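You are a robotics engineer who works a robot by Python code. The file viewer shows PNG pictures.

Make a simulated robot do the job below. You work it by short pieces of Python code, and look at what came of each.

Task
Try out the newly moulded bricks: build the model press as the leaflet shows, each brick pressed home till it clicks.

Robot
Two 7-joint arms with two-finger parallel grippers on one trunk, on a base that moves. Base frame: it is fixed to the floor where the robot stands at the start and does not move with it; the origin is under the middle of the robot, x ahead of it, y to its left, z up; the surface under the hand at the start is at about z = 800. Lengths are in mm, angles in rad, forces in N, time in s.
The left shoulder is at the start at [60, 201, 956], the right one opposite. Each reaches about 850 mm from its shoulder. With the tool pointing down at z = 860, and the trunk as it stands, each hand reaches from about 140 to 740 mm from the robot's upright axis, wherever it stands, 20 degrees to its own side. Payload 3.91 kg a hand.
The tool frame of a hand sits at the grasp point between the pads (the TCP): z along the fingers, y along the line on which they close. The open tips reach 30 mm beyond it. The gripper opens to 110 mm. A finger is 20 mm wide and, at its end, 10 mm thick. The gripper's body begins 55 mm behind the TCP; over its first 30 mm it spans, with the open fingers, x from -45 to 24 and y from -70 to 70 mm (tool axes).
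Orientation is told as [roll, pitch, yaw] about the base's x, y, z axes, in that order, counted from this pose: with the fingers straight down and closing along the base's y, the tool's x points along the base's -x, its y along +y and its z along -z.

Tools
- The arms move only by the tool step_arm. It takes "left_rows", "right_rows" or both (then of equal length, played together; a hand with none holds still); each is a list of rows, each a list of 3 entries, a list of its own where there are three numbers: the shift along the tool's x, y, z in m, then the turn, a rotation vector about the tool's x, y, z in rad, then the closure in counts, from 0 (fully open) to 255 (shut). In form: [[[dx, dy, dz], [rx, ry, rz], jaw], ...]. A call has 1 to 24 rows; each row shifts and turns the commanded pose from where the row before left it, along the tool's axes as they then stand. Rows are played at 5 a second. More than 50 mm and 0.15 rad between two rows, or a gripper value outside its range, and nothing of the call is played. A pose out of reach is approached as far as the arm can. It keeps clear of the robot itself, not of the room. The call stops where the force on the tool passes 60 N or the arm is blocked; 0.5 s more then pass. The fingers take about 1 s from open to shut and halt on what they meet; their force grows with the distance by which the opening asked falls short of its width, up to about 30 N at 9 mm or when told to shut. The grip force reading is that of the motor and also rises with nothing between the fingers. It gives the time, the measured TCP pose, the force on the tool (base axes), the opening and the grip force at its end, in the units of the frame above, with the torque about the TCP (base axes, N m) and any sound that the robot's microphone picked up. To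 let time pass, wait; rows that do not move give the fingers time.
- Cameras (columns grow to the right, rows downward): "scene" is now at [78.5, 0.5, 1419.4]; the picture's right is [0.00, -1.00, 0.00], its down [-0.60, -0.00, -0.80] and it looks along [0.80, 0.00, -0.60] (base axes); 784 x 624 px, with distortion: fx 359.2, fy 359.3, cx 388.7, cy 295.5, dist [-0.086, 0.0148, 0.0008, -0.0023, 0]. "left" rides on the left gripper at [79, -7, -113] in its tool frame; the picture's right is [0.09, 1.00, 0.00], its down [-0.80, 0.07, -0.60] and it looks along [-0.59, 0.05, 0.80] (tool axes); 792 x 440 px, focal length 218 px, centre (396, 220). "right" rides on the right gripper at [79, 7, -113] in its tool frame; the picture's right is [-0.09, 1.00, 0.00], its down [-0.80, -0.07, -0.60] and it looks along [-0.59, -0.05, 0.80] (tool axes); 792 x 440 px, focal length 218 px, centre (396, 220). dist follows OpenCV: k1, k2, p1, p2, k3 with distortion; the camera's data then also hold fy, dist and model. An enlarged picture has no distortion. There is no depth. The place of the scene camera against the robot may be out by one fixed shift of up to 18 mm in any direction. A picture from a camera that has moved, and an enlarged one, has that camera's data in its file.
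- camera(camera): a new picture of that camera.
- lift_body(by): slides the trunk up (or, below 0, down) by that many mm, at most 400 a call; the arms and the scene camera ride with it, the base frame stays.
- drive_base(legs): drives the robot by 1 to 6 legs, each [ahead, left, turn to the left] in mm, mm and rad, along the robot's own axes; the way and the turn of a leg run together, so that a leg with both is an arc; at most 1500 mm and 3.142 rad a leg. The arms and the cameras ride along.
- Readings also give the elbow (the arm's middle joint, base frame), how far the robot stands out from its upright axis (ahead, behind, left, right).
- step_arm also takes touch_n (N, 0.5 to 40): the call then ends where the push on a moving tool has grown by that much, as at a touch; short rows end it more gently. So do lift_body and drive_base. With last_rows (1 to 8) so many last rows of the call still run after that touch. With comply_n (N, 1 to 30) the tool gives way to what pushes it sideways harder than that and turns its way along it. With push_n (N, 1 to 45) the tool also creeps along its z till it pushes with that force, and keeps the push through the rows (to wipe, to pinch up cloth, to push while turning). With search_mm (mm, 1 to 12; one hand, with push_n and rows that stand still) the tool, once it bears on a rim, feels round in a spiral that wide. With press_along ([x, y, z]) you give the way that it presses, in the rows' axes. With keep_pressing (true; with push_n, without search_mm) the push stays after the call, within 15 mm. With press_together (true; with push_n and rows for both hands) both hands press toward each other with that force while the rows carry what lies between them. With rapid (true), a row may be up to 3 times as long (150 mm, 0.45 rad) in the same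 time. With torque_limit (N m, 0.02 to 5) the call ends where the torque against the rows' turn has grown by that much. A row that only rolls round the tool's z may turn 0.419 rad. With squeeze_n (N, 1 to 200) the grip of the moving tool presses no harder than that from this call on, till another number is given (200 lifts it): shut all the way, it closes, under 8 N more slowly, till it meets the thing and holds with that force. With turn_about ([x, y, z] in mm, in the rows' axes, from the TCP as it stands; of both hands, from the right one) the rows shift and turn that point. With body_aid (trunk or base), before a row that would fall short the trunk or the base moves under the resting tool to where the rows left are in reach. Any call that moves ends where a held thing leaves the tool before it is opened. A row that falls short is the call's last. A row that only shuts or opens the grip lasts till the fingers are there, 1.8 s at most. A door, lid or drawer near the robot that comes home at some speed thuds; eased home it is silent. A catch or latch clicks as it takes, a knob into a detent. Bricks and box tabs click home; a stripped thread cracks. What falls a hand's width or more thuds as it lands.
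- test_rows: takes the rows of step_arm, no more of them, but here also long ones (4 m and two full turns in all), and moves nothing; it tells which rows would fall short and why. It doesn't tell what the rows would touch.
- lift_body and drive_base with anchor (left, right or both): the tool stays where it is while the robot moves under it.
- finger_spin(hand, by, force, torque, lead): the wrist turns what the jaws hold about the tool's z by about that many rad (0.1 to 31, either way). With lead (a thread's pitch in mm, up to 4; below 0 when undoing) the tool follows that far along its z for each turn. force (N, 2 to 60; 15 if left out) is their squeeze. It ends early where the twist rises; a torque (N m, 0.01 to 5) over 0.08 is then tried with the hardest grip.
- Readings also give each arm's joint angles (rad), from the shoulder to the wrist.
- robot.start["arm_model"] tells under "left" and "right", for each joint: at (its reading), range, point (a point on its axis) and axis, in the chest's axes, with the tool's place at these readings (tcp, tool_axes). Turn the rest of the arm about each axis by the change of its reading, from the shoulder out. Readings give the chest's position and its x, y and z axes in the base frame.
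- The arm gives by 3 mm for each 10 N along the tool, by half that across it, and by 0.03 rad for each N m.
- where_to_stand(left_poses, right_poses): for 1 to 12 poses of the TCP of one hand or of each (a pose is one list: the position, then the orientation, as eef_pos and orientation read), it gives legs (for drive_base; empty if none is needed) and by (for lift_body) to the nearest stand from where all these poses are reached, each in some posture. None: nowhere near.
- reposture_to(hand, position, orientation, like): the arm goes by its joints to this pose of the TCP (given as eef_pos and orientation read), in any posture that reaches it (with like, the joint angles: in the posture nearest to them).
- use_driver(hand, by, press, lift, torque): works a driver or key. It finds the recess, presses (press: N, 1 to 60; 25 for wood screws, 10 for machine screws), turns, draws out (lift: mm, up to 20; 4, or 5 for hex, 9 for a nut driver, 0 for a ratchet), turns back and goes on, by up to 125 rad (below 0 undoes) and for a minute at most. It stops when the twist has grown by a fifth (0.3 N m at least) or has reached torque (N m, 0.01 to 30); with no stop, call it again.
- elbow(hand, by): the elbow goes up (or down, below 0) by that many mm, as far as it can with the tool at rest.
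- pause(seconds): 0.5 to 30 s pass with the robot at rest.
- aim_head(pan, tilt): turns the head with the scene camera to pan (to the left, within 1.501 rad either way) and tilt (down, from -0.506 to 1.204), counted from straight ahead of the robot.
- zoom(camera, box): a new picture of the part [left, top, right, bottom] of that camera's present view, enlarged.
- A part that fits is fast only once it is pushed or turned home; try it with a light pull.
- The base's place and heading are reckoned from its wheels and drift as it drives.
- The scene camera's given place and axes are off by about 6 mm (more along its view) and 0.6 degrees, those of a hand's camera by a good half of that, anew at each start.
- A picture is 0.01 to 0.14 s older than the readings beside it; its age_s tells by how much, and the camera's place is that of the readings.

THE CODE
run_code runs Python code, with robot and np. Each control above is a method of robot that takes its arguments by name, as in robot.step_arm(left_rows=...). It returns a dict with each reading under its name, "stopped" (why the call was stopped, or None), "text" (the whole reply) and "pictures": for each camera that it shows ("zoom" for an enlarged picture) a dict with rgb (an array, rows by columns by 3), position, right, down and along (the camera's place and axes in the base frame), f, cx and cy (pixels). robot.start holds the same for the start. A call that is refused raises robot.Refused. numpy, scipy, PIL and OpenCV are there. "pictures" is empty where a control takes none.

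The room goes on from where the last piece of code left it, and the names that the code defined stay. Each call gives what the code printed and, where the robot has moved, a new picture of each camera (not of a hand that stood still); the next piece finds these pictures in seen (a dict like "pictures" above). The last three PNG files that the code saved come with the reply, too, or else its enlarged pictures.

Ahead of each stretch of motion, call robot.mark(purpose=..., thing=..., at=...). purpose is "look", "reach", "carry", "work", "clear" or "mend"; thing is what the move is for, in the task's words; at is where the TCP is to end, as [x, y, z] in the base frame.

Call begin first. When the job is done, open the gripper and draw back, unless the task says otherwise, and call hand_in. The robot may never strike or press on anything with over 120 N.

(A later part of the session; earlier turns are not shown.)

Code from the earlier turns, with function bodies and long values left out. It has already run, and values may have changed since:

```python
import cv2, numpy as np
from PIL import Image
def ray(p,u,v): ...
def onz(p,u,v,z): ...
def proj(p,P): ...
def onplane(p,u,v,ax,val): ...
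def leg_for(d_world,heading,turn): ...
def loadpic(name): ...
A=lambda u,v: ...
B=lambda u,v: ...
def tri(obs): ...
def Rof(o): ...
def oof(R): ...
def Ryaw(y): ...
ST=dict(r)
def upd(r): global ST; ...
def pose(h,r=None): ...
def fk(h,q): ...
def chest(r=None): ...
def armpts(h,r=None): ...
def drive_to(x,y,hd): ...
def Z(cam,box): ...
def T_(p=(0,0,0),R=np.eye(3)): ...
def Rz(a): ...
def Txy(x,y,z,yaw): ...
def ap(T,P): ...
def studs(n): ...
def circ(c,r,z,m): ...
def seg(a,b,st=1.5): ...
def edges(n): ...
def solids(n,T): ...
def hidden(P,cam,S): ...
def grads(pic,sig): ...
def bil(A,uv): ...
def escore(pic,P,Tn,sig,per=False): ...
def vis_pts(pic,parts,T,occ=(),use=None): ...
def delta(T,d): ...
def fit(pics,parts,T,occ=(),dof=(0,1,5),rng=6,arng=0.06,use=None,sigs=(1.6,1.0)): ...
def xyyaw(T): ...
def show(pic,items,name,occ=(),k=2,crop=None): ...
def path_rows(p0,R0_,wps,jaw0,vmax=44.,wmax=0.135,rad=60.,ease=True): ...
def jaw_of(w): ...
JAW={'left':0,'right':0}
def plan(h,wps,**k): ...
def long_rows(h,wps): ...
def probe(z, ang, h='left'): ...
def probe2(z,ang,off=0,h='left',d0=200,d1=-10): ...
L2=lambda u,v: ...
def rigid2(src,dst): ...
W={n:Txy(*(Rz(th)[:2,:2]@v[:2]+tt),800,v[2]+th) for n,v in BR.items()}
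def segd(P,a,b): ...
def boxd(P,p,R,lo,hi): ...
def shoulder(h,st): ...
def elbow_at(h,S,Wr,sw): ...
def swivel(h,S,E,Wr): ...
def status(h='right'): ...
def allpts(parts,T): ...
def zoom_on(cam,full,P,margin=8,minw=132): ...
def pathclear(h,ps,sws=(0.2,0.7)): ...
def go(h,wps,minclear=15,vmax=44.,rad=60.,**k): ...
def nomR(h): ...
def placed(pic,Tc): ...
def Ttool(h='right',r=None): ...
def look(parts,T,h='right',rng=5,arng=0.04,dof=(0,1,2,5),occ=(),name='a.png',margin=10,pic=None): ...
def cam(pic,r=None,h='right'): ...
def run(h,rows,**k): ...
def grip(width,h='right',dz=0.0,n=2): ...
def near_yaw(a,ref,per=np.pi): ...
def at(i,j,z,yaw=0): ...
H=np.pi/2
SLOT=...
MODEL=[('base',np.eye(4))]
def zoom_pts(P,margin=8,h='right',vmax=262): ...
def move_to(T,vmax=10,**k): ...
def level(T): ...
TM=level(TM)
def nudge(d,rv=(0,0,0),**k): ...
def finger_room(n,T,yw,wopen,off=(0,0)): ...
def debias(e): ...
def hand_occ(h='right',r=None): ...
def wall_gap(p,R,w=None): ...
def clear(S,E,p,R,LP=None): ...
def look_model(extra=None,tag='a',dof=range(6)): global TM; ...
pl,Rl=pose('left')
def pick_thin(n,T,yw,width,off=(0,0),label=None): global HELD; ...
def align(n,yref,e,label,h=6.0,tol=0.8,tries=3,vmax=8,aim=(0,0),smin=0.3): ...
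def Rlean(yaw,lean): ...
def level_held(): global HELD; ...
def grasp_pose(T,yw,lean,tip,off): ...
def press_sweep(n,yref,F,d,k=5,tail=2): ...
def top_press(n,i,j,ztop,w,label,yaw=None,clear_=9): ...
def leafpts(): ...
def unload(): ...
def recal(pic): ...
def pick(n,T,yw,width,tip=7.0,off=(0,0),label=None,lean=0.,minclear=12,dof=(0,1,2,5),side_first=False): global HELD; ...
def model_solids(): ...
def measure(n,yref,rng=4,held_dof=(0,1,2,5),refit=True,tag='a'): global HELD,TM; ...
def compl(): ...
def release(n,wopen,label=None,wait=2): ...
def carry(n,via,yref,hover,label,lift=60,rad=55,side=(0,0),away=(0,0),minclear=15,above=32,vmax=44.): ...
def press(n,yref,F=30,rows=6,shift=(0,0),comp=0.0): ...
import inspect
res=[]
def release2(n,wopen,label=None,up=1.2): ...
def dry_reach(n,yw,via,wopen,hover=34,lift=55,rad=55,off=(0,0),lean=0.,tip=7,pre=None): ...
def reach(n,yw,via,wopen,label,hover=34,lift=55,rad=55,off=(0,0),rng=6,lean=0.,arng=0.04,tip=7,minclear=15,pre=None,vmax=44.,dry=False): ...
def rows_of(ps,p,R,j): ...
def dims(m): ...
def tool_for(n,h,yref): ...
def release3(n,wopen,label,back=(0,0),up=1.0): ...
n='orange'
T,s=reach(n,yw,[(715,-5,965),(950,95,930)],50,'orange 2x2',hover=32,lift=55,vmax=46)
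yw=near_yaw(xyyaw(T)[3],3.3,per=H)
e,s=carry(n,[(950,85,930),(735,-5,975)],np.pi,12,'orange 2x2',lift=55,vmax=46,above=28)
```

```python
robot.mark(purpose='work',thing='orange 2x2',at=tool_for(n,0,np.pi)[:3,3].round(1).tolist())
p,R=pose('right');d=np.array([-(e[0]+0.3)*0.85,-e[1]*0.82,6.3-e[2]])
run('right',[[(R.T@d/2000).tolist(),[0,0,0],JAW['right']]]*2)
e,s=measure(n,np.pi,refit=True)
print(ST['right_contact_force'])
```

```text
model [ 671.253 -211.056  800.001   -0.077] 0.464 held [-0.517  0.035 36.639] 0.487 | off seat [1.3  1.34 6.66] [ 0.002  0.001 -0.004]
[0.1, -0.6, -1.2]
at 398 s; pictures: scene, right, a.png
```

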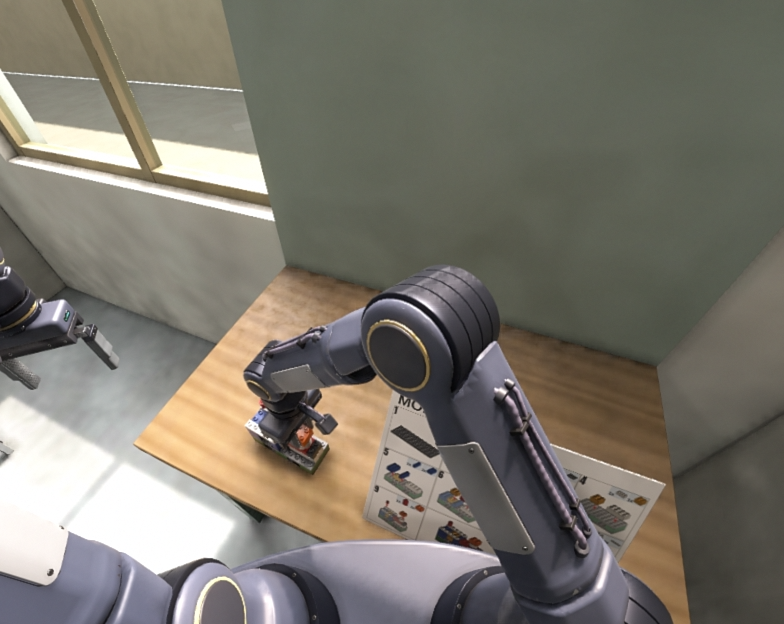

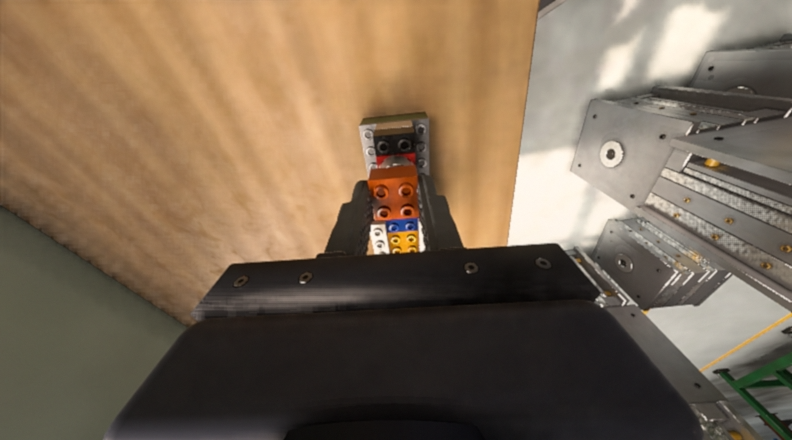

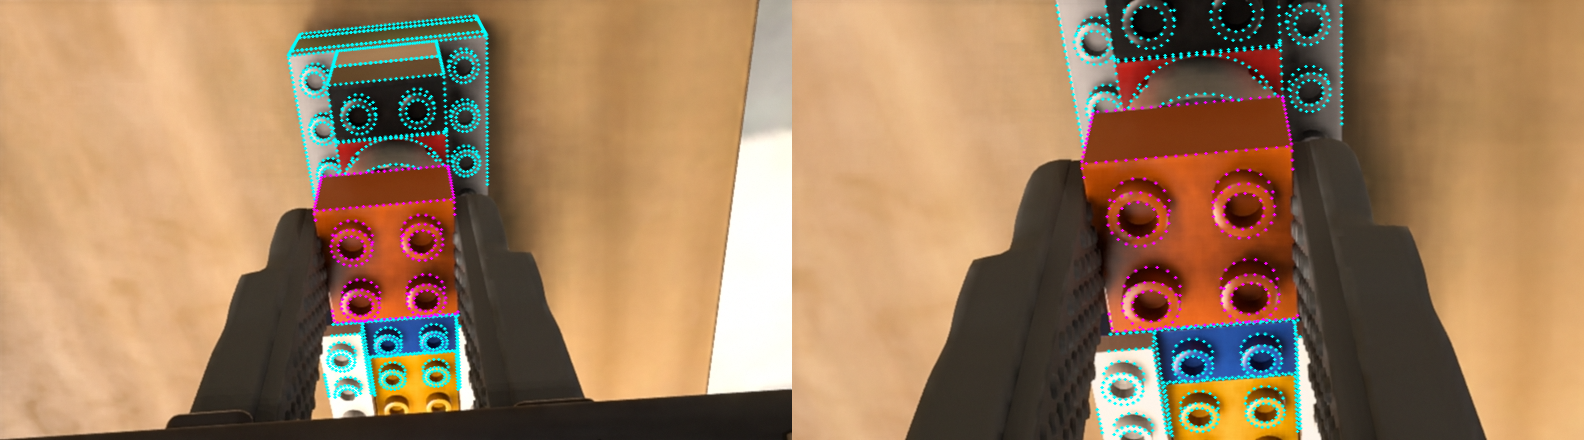

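```python
nudge([-1.2,-1.15,-0.8])
e,s=measure(n,np.pi,refit=True)
print(ST['right_contact_force'])
```

```text
model [ 670.66  -210.154  800.993   -0.078] 0.464 held [-0.583  0.005 36.751] 0.485 | off seat [ 0.06 -0.78  5.26] [ 0.002  0.003 -0.003]
[0.0, 0.1, 0.6]
at 398 s; pictures: scene, a.png
```

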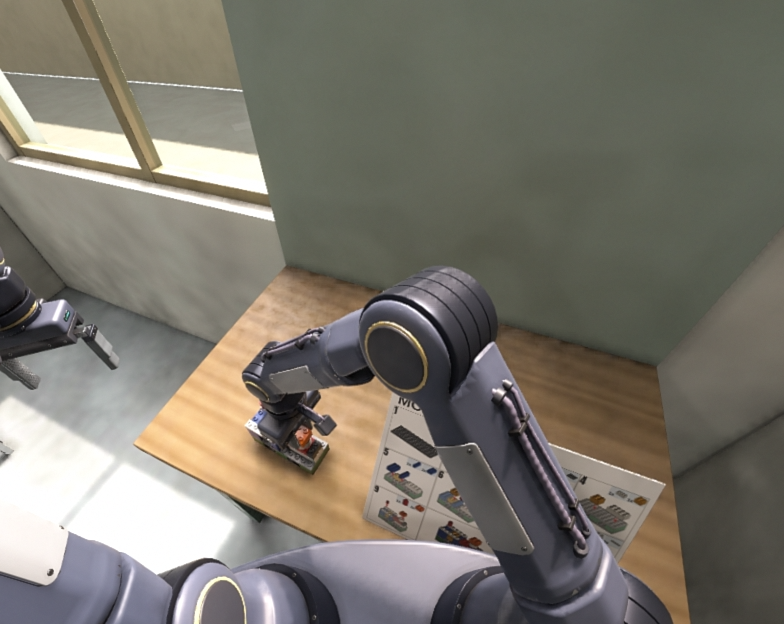

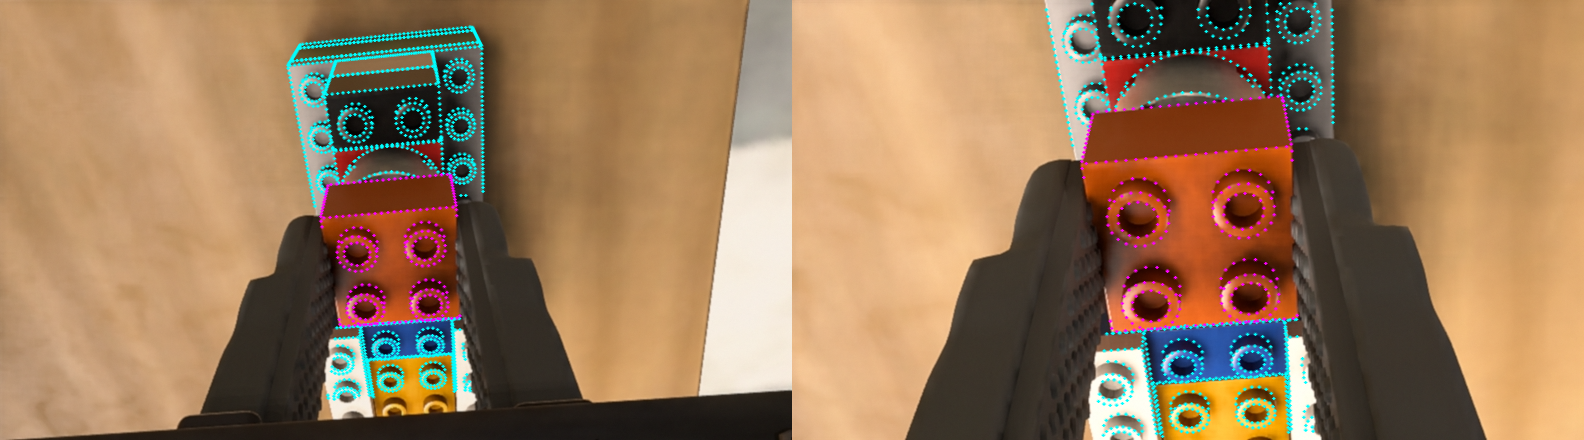

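```python
ok,e=press(n,np.pi,F=31,shift=(-0.2,0.55),comp=1.2)
print(ok,e)
```

```text
>> ['heard: click']
F [4.6, 0.3, 31.0] M [-0.15, -0.23, 0.06] t 399.6
model [ 670.023 -210.179  800.947   -0.079] 0.462 held [-0.654 -0.031 36.76 ] 0.482 | off seat [-0.46  0.12 -0.7 ] [ 0.001  0.003 -0.004]
True [-0.464  0.12  -0.704  0.001  0.003 -0.004]
at 400 s; pictures: scene, right, a.png
```

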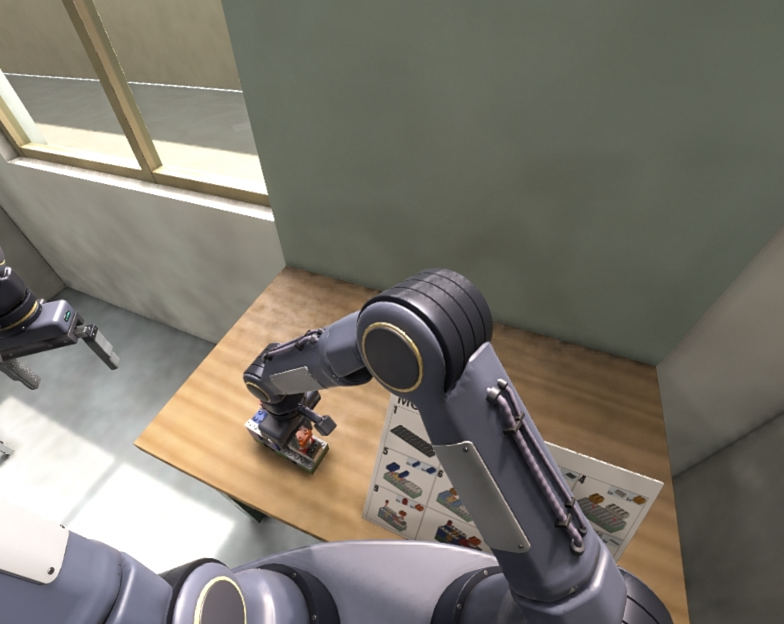

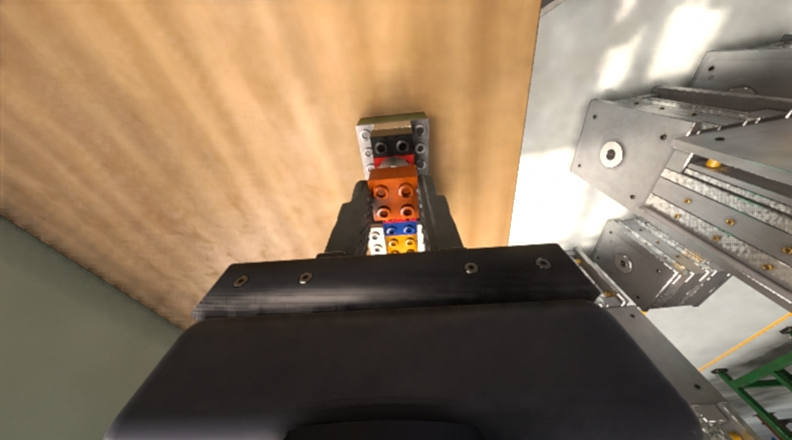

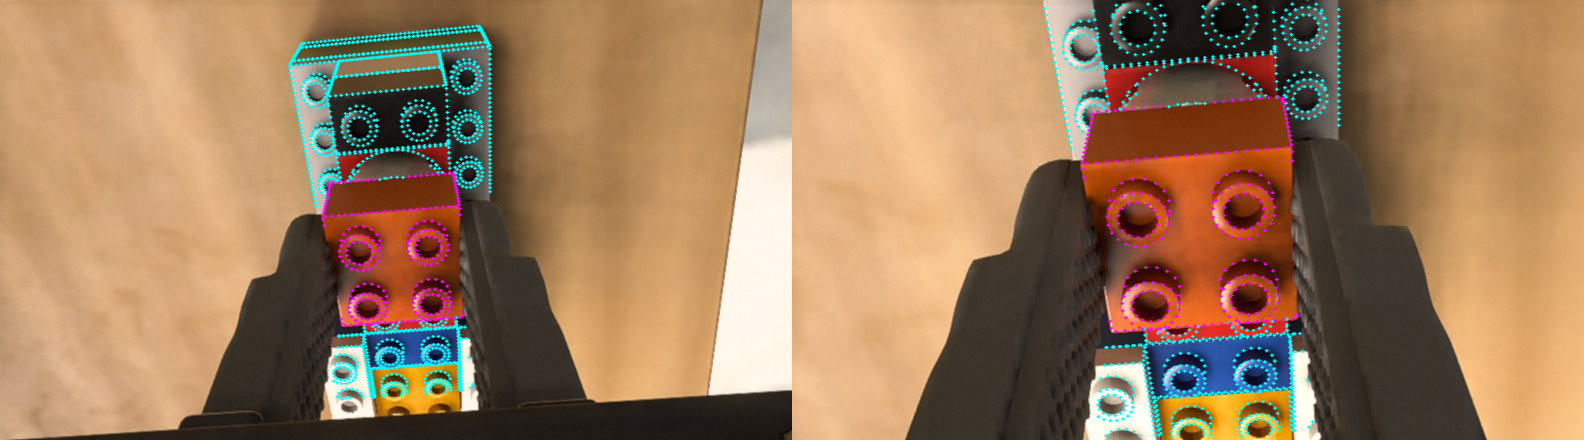

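```python
release3('orange',52,'orange 2x2',back=(-0.8,0))
p,R=pose('right');end=np.array([700.,-40.,985.])
robot.mark(purpose='clear',thing='model press',at=end.tolist())
r=go('right',[(p+[0,0,55],R,JAW['right']),(end,R,0)],rad=40,vmax=36);status()
```

```text
released: w 52.5 F [0.1, 0.4, 0.1] dz -1.0
8 rows {'up': 116, 'fore': 113, 'wrist': 120, 'body': 122, 'cam': 62, 'fing': 143, 'wall': 286} every row is in reach
right t 403.1 tcp [698.9 -40.9 986.9] ori [-0.005, -0.002, 3.063] F [0.3, -0.7, 0.2] w 109.8 gf 0.0 
  q [-0.585, 1.213, 0.031, 0.984, -0.349, 1.162, -0.332] swivel 0.32 chest z 1144.5 {'up': 141, 'fore': 143, 'wrist': 155, 'body': 155, 'cam': 100, 'fing': 177, 'wall': 276}
at 403 s; pictures: scene, right
```

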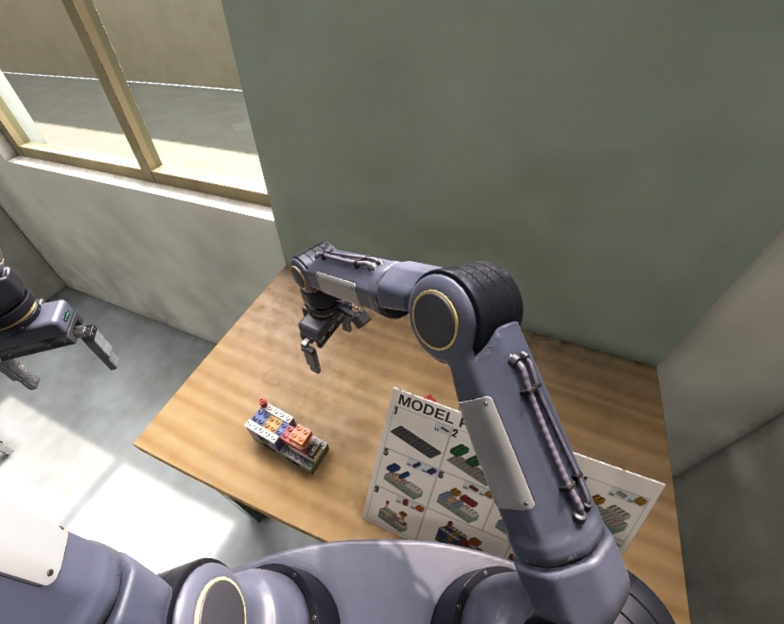

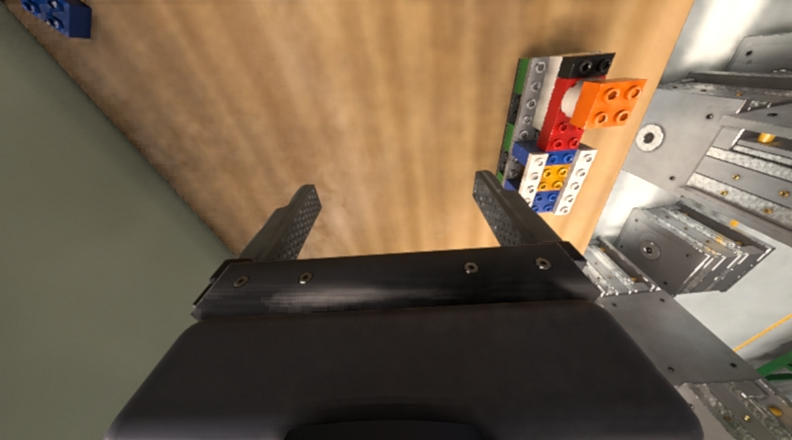

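```python
p1=Z('scene',[235,390,340,478]);Image.fromarray(p1['rgb']).save('a.png')
p2=Z('right',[410,45,730,225]);Image.fromarray(p2['rgb']).save('b.png')
rl=robot.camera(camera='left');Image.fromarray(rl['pictures']['left']['rgb']).save('c.png')
```

```text
at 403 s; pictures: a.png, b.png, c.png
```

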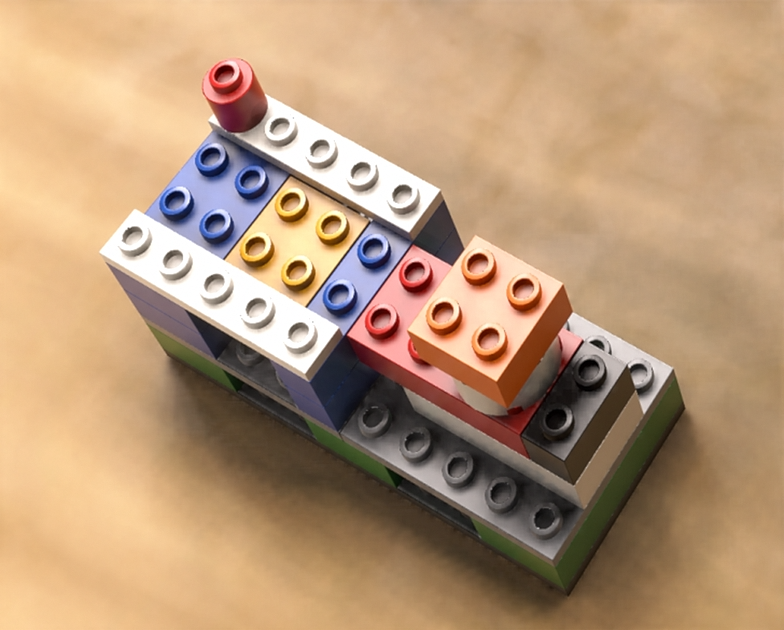

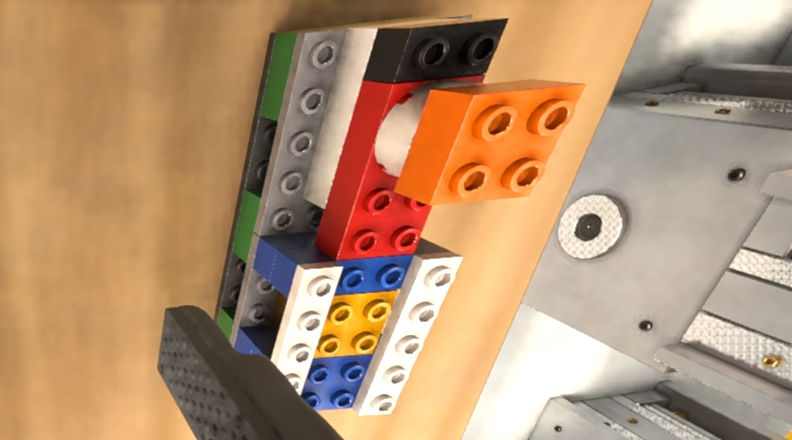

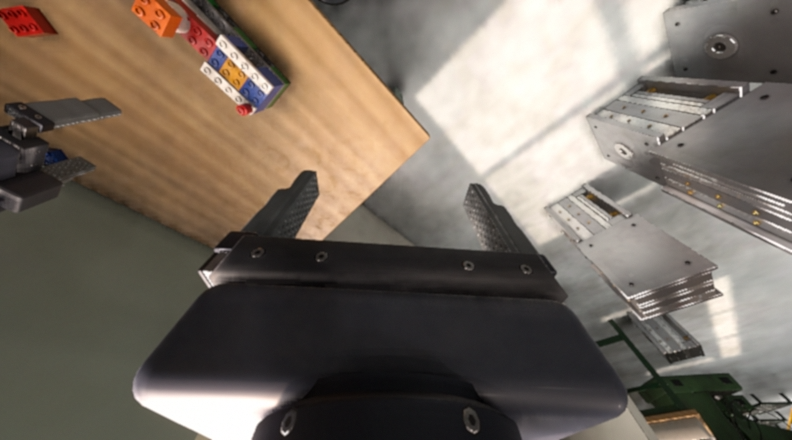

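```python
pl=cam(Z('left',[120,0,340,122]),h='left')
pr=cam(Z('right',[410,45,730,225]),h='right')
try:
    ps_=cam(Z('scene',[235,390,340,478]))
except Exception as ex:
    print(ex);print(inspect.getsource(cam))
res={}
for nm,pic,oc in (('left',pl,hand_occ('left')),('right',pr,hand_occ('right')),('scene',ps_,[])):
    best=None
    for dz in (-6,0,6):
        T1,s1=fit(pic,MODEL,T_((0,0,dz))@TM,occ=oc,rng=14 if nm!='right' else 6,arng=0.0,dof=(0,1,2,5),sigs=(2,1.2))
        if best is None or s1>best[1]: best=(T1,s1)
    T1,s1=fit(pic,MODEL,best[0],occ=oc,rng=0,dof=range(6),sigs=(1.5,1.1))
    print(nm,xyyaw(T1),round(s1,3));show(pic,[(MODEL,T1)],{'left':'a.png','right':'b.png','scene':'c.png'}[nm],occ=oc,k=1)
    for m,Tp in MODEL:
        o=oc+sum([solids(k,T1@Tq) for k,Tq in MODEL if k!=m],[])
        P=vis_pts(pic,[(m,np.eye(4))],T1@Tp,o)[0]
        if len(P)<25: continue
        T2,s2=fit(pic,m,T1@Tp,occ=o,rng=0,dof=(2,),sigs=(3,2,1.2))
        res.setdefault(m,{})[nm]=(round(float((T2[:3,3]-(T1@Tp)[:3,3])[2]),1),round(float(s2),2))
for m in res: print(m,res[m])
print(len(MODEL))
```

```text
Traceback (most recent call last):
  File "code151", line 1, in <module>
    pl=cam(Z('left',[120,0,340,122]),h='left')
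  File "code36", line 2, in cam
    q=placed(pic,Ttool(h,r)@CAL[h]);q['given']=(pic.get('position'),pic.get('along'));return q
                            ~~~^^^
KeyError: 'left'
at 403 s; pictures: 774_zoom.png
```

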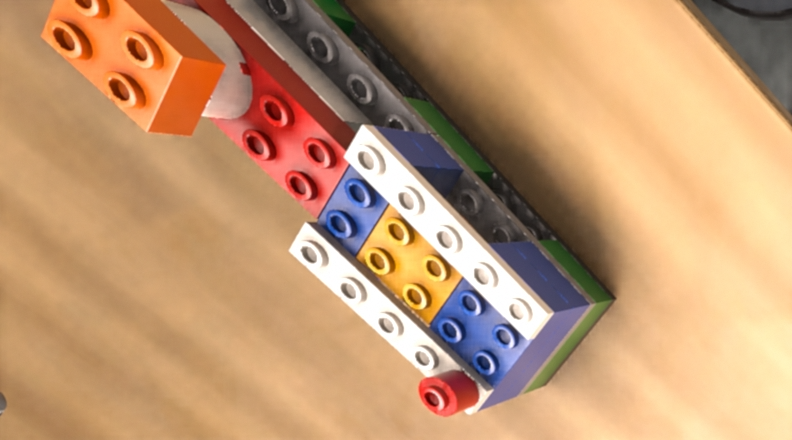

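```python
pl=Z('left',[120,0,340,122]);pr=cam(Z('right',[410,45,730,225]),h='right');ps_=Z('scene',[235,390,340,478])
res={}
for nm,pic,oc in (('left',pl,[]),('right',pr,hand_occ('right')),('scene',ps_,[])):
    best=None
    for dz in (-6,0,6):
        T1,s1=fit(pic,MODEL,T_((0,0,dz))@TM,occ=oc,rng=20 if nm!='right' else 6,arng=0.0,dof=(0,1,2,5),sigs=(2,1.2))
        if best is None or s1>best[1]: best=(T1,s1)
    T1,s1=fit(pic,MODEL,best[0],occ=oc,rng=0,dof=range(6),sigs=(1.5,1.1))
    print(nm,xyyaw(T1),round(s1,3));show(pic,[(MODEL,T1)],{'left':'a.png','right':'b.png','scene':'c.png'}[nm],occ=oc,k=1)
    for m,Tp in MODEL:
        o=oc+sum([solids(k,T1@Tq) for k,Tq in MODEL if k!=m],[])
        P=vis_pts(pic,[(m,np.eye(4))],T1@Tp,o)[0]
        if len(P)<25: continue
        try:
            T2,s2=fit(pic,m,T1@Tp,occ=o,rng=0,dof=(2,),sigs=(3,2,1.2))
            res.setdefault(m,{})[nm]=(round(float((T2[:3,3]-(T1@Tp)[:3,3])[2]),1),round(float(s2),2))
        except Exception as ex: pass
for m in res: print(m,res[m])
print(len(MODEL))
```

```text
left [ 671.605 -209.315  795.923   -0.076] 0.409
right [ 669.583 -210.612  798.878   -0.076] 0.428
scene [ 672.27  -219.823  801.608   -0.089] 0.435
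base {'left': (-0.7, 0.34), 'right': (-5.5, 0.31), 'scene': (0.0, 0.34)}
g1 {'left': (-1.7, 0.4), 'scene': (0.1, 0.42)}
g2 {'left': (-0.9, 0.41), 'right': (-0.7, 0.43), 'scene': (-0.2, 0.43)}
g3 {'left': (0.4, 0.37), 'right': (-0.5, 0.45), 'scene': (-0.2, 0.41)}
greyA {'left': (0.6, 0.36), 'right': (0.0, 0.32), 'scene': (-4.3, 0.29)}
greyB {'left': (-0.6, 0.41), 'right': (-0.3, 0.42), 'scene': (-0.2, 0.43)}
white {'left': (1.2, 0.56), 'right': (1.1, 0.49), 'scene': (0.6, 0.55)}
b24A {'left': (-27.8, 0.41), 'scene': (0.8, 0.33)}
b14A {'left': (1.1, 0.25), 'right': (1.3, 0.3), 'scene': (-0.5, 0.32)}
yelB {'left': (-0.1, 0.47), 'right': (0.1, 0.48), 'scene': (0.0, 0.49)}
red {'left': (-0.1, 0.45), 'right': (-0.1, 0.47), 'scene': (-0.2, 0.5)}
b24B {'left': (0.1, 0.39), 'right': (-0.0, 0.44), 'scene': (-0.1, 0.46)}
b14B {'left': (-0.2, 0.43), 'right': (-0.1, 0.45), 'scene': (-0.4, 0.46)}
w15A {'left': (-0.0, 0.46), 'right': (0.1, 0.42), 'scene': (-0.1, 0.44)}
w15B {'left': (0.2, 0.45), 'right': (-0.0, 0.46), 'scene': (0.2, 0.44)}
whr {'left': (0.4, 0.54), 'right': (0.4, 0.48), 'scene': (0.7, 0.4)}
redr {'left': (0.2, 0.46), 'scene': (0.5, 0.45)}
orange {'left': (0.1, 0.47), 'right': (-0.0, 0.47), 'scene': (0.0, 0.48)}
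black {'right': (0.1, 0.47), 'scene': (-0.1, 0.44)}
20
at 403 s; pictures: a.png, b.png, c.png
```

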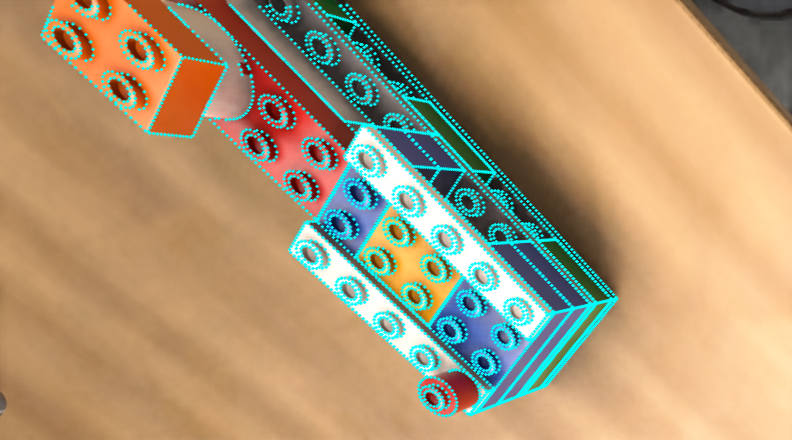

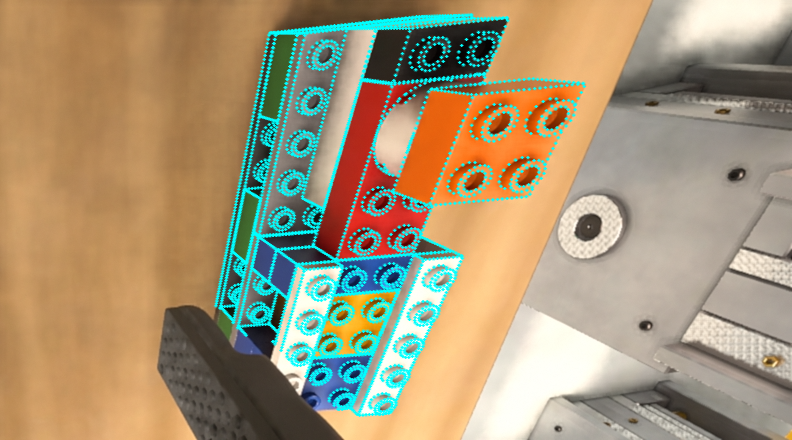

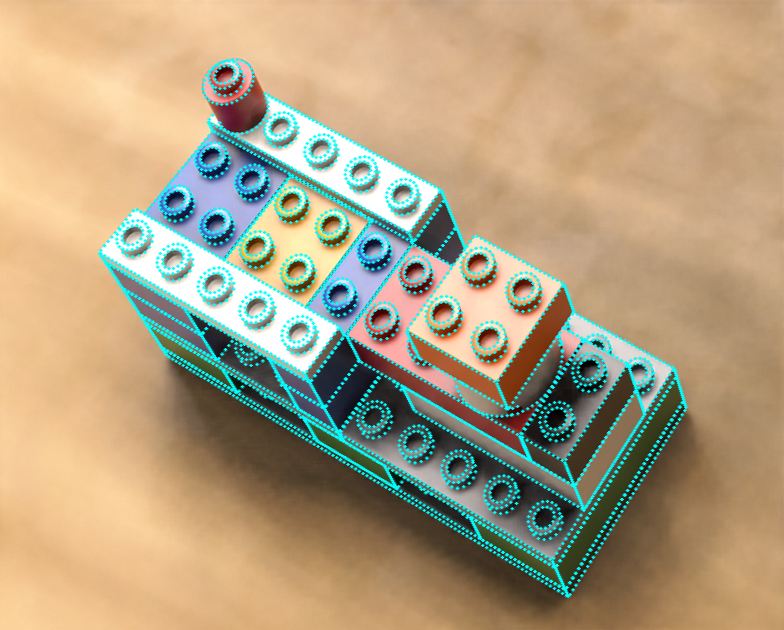

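Request:
hand_in()

```text
Handed in.
```

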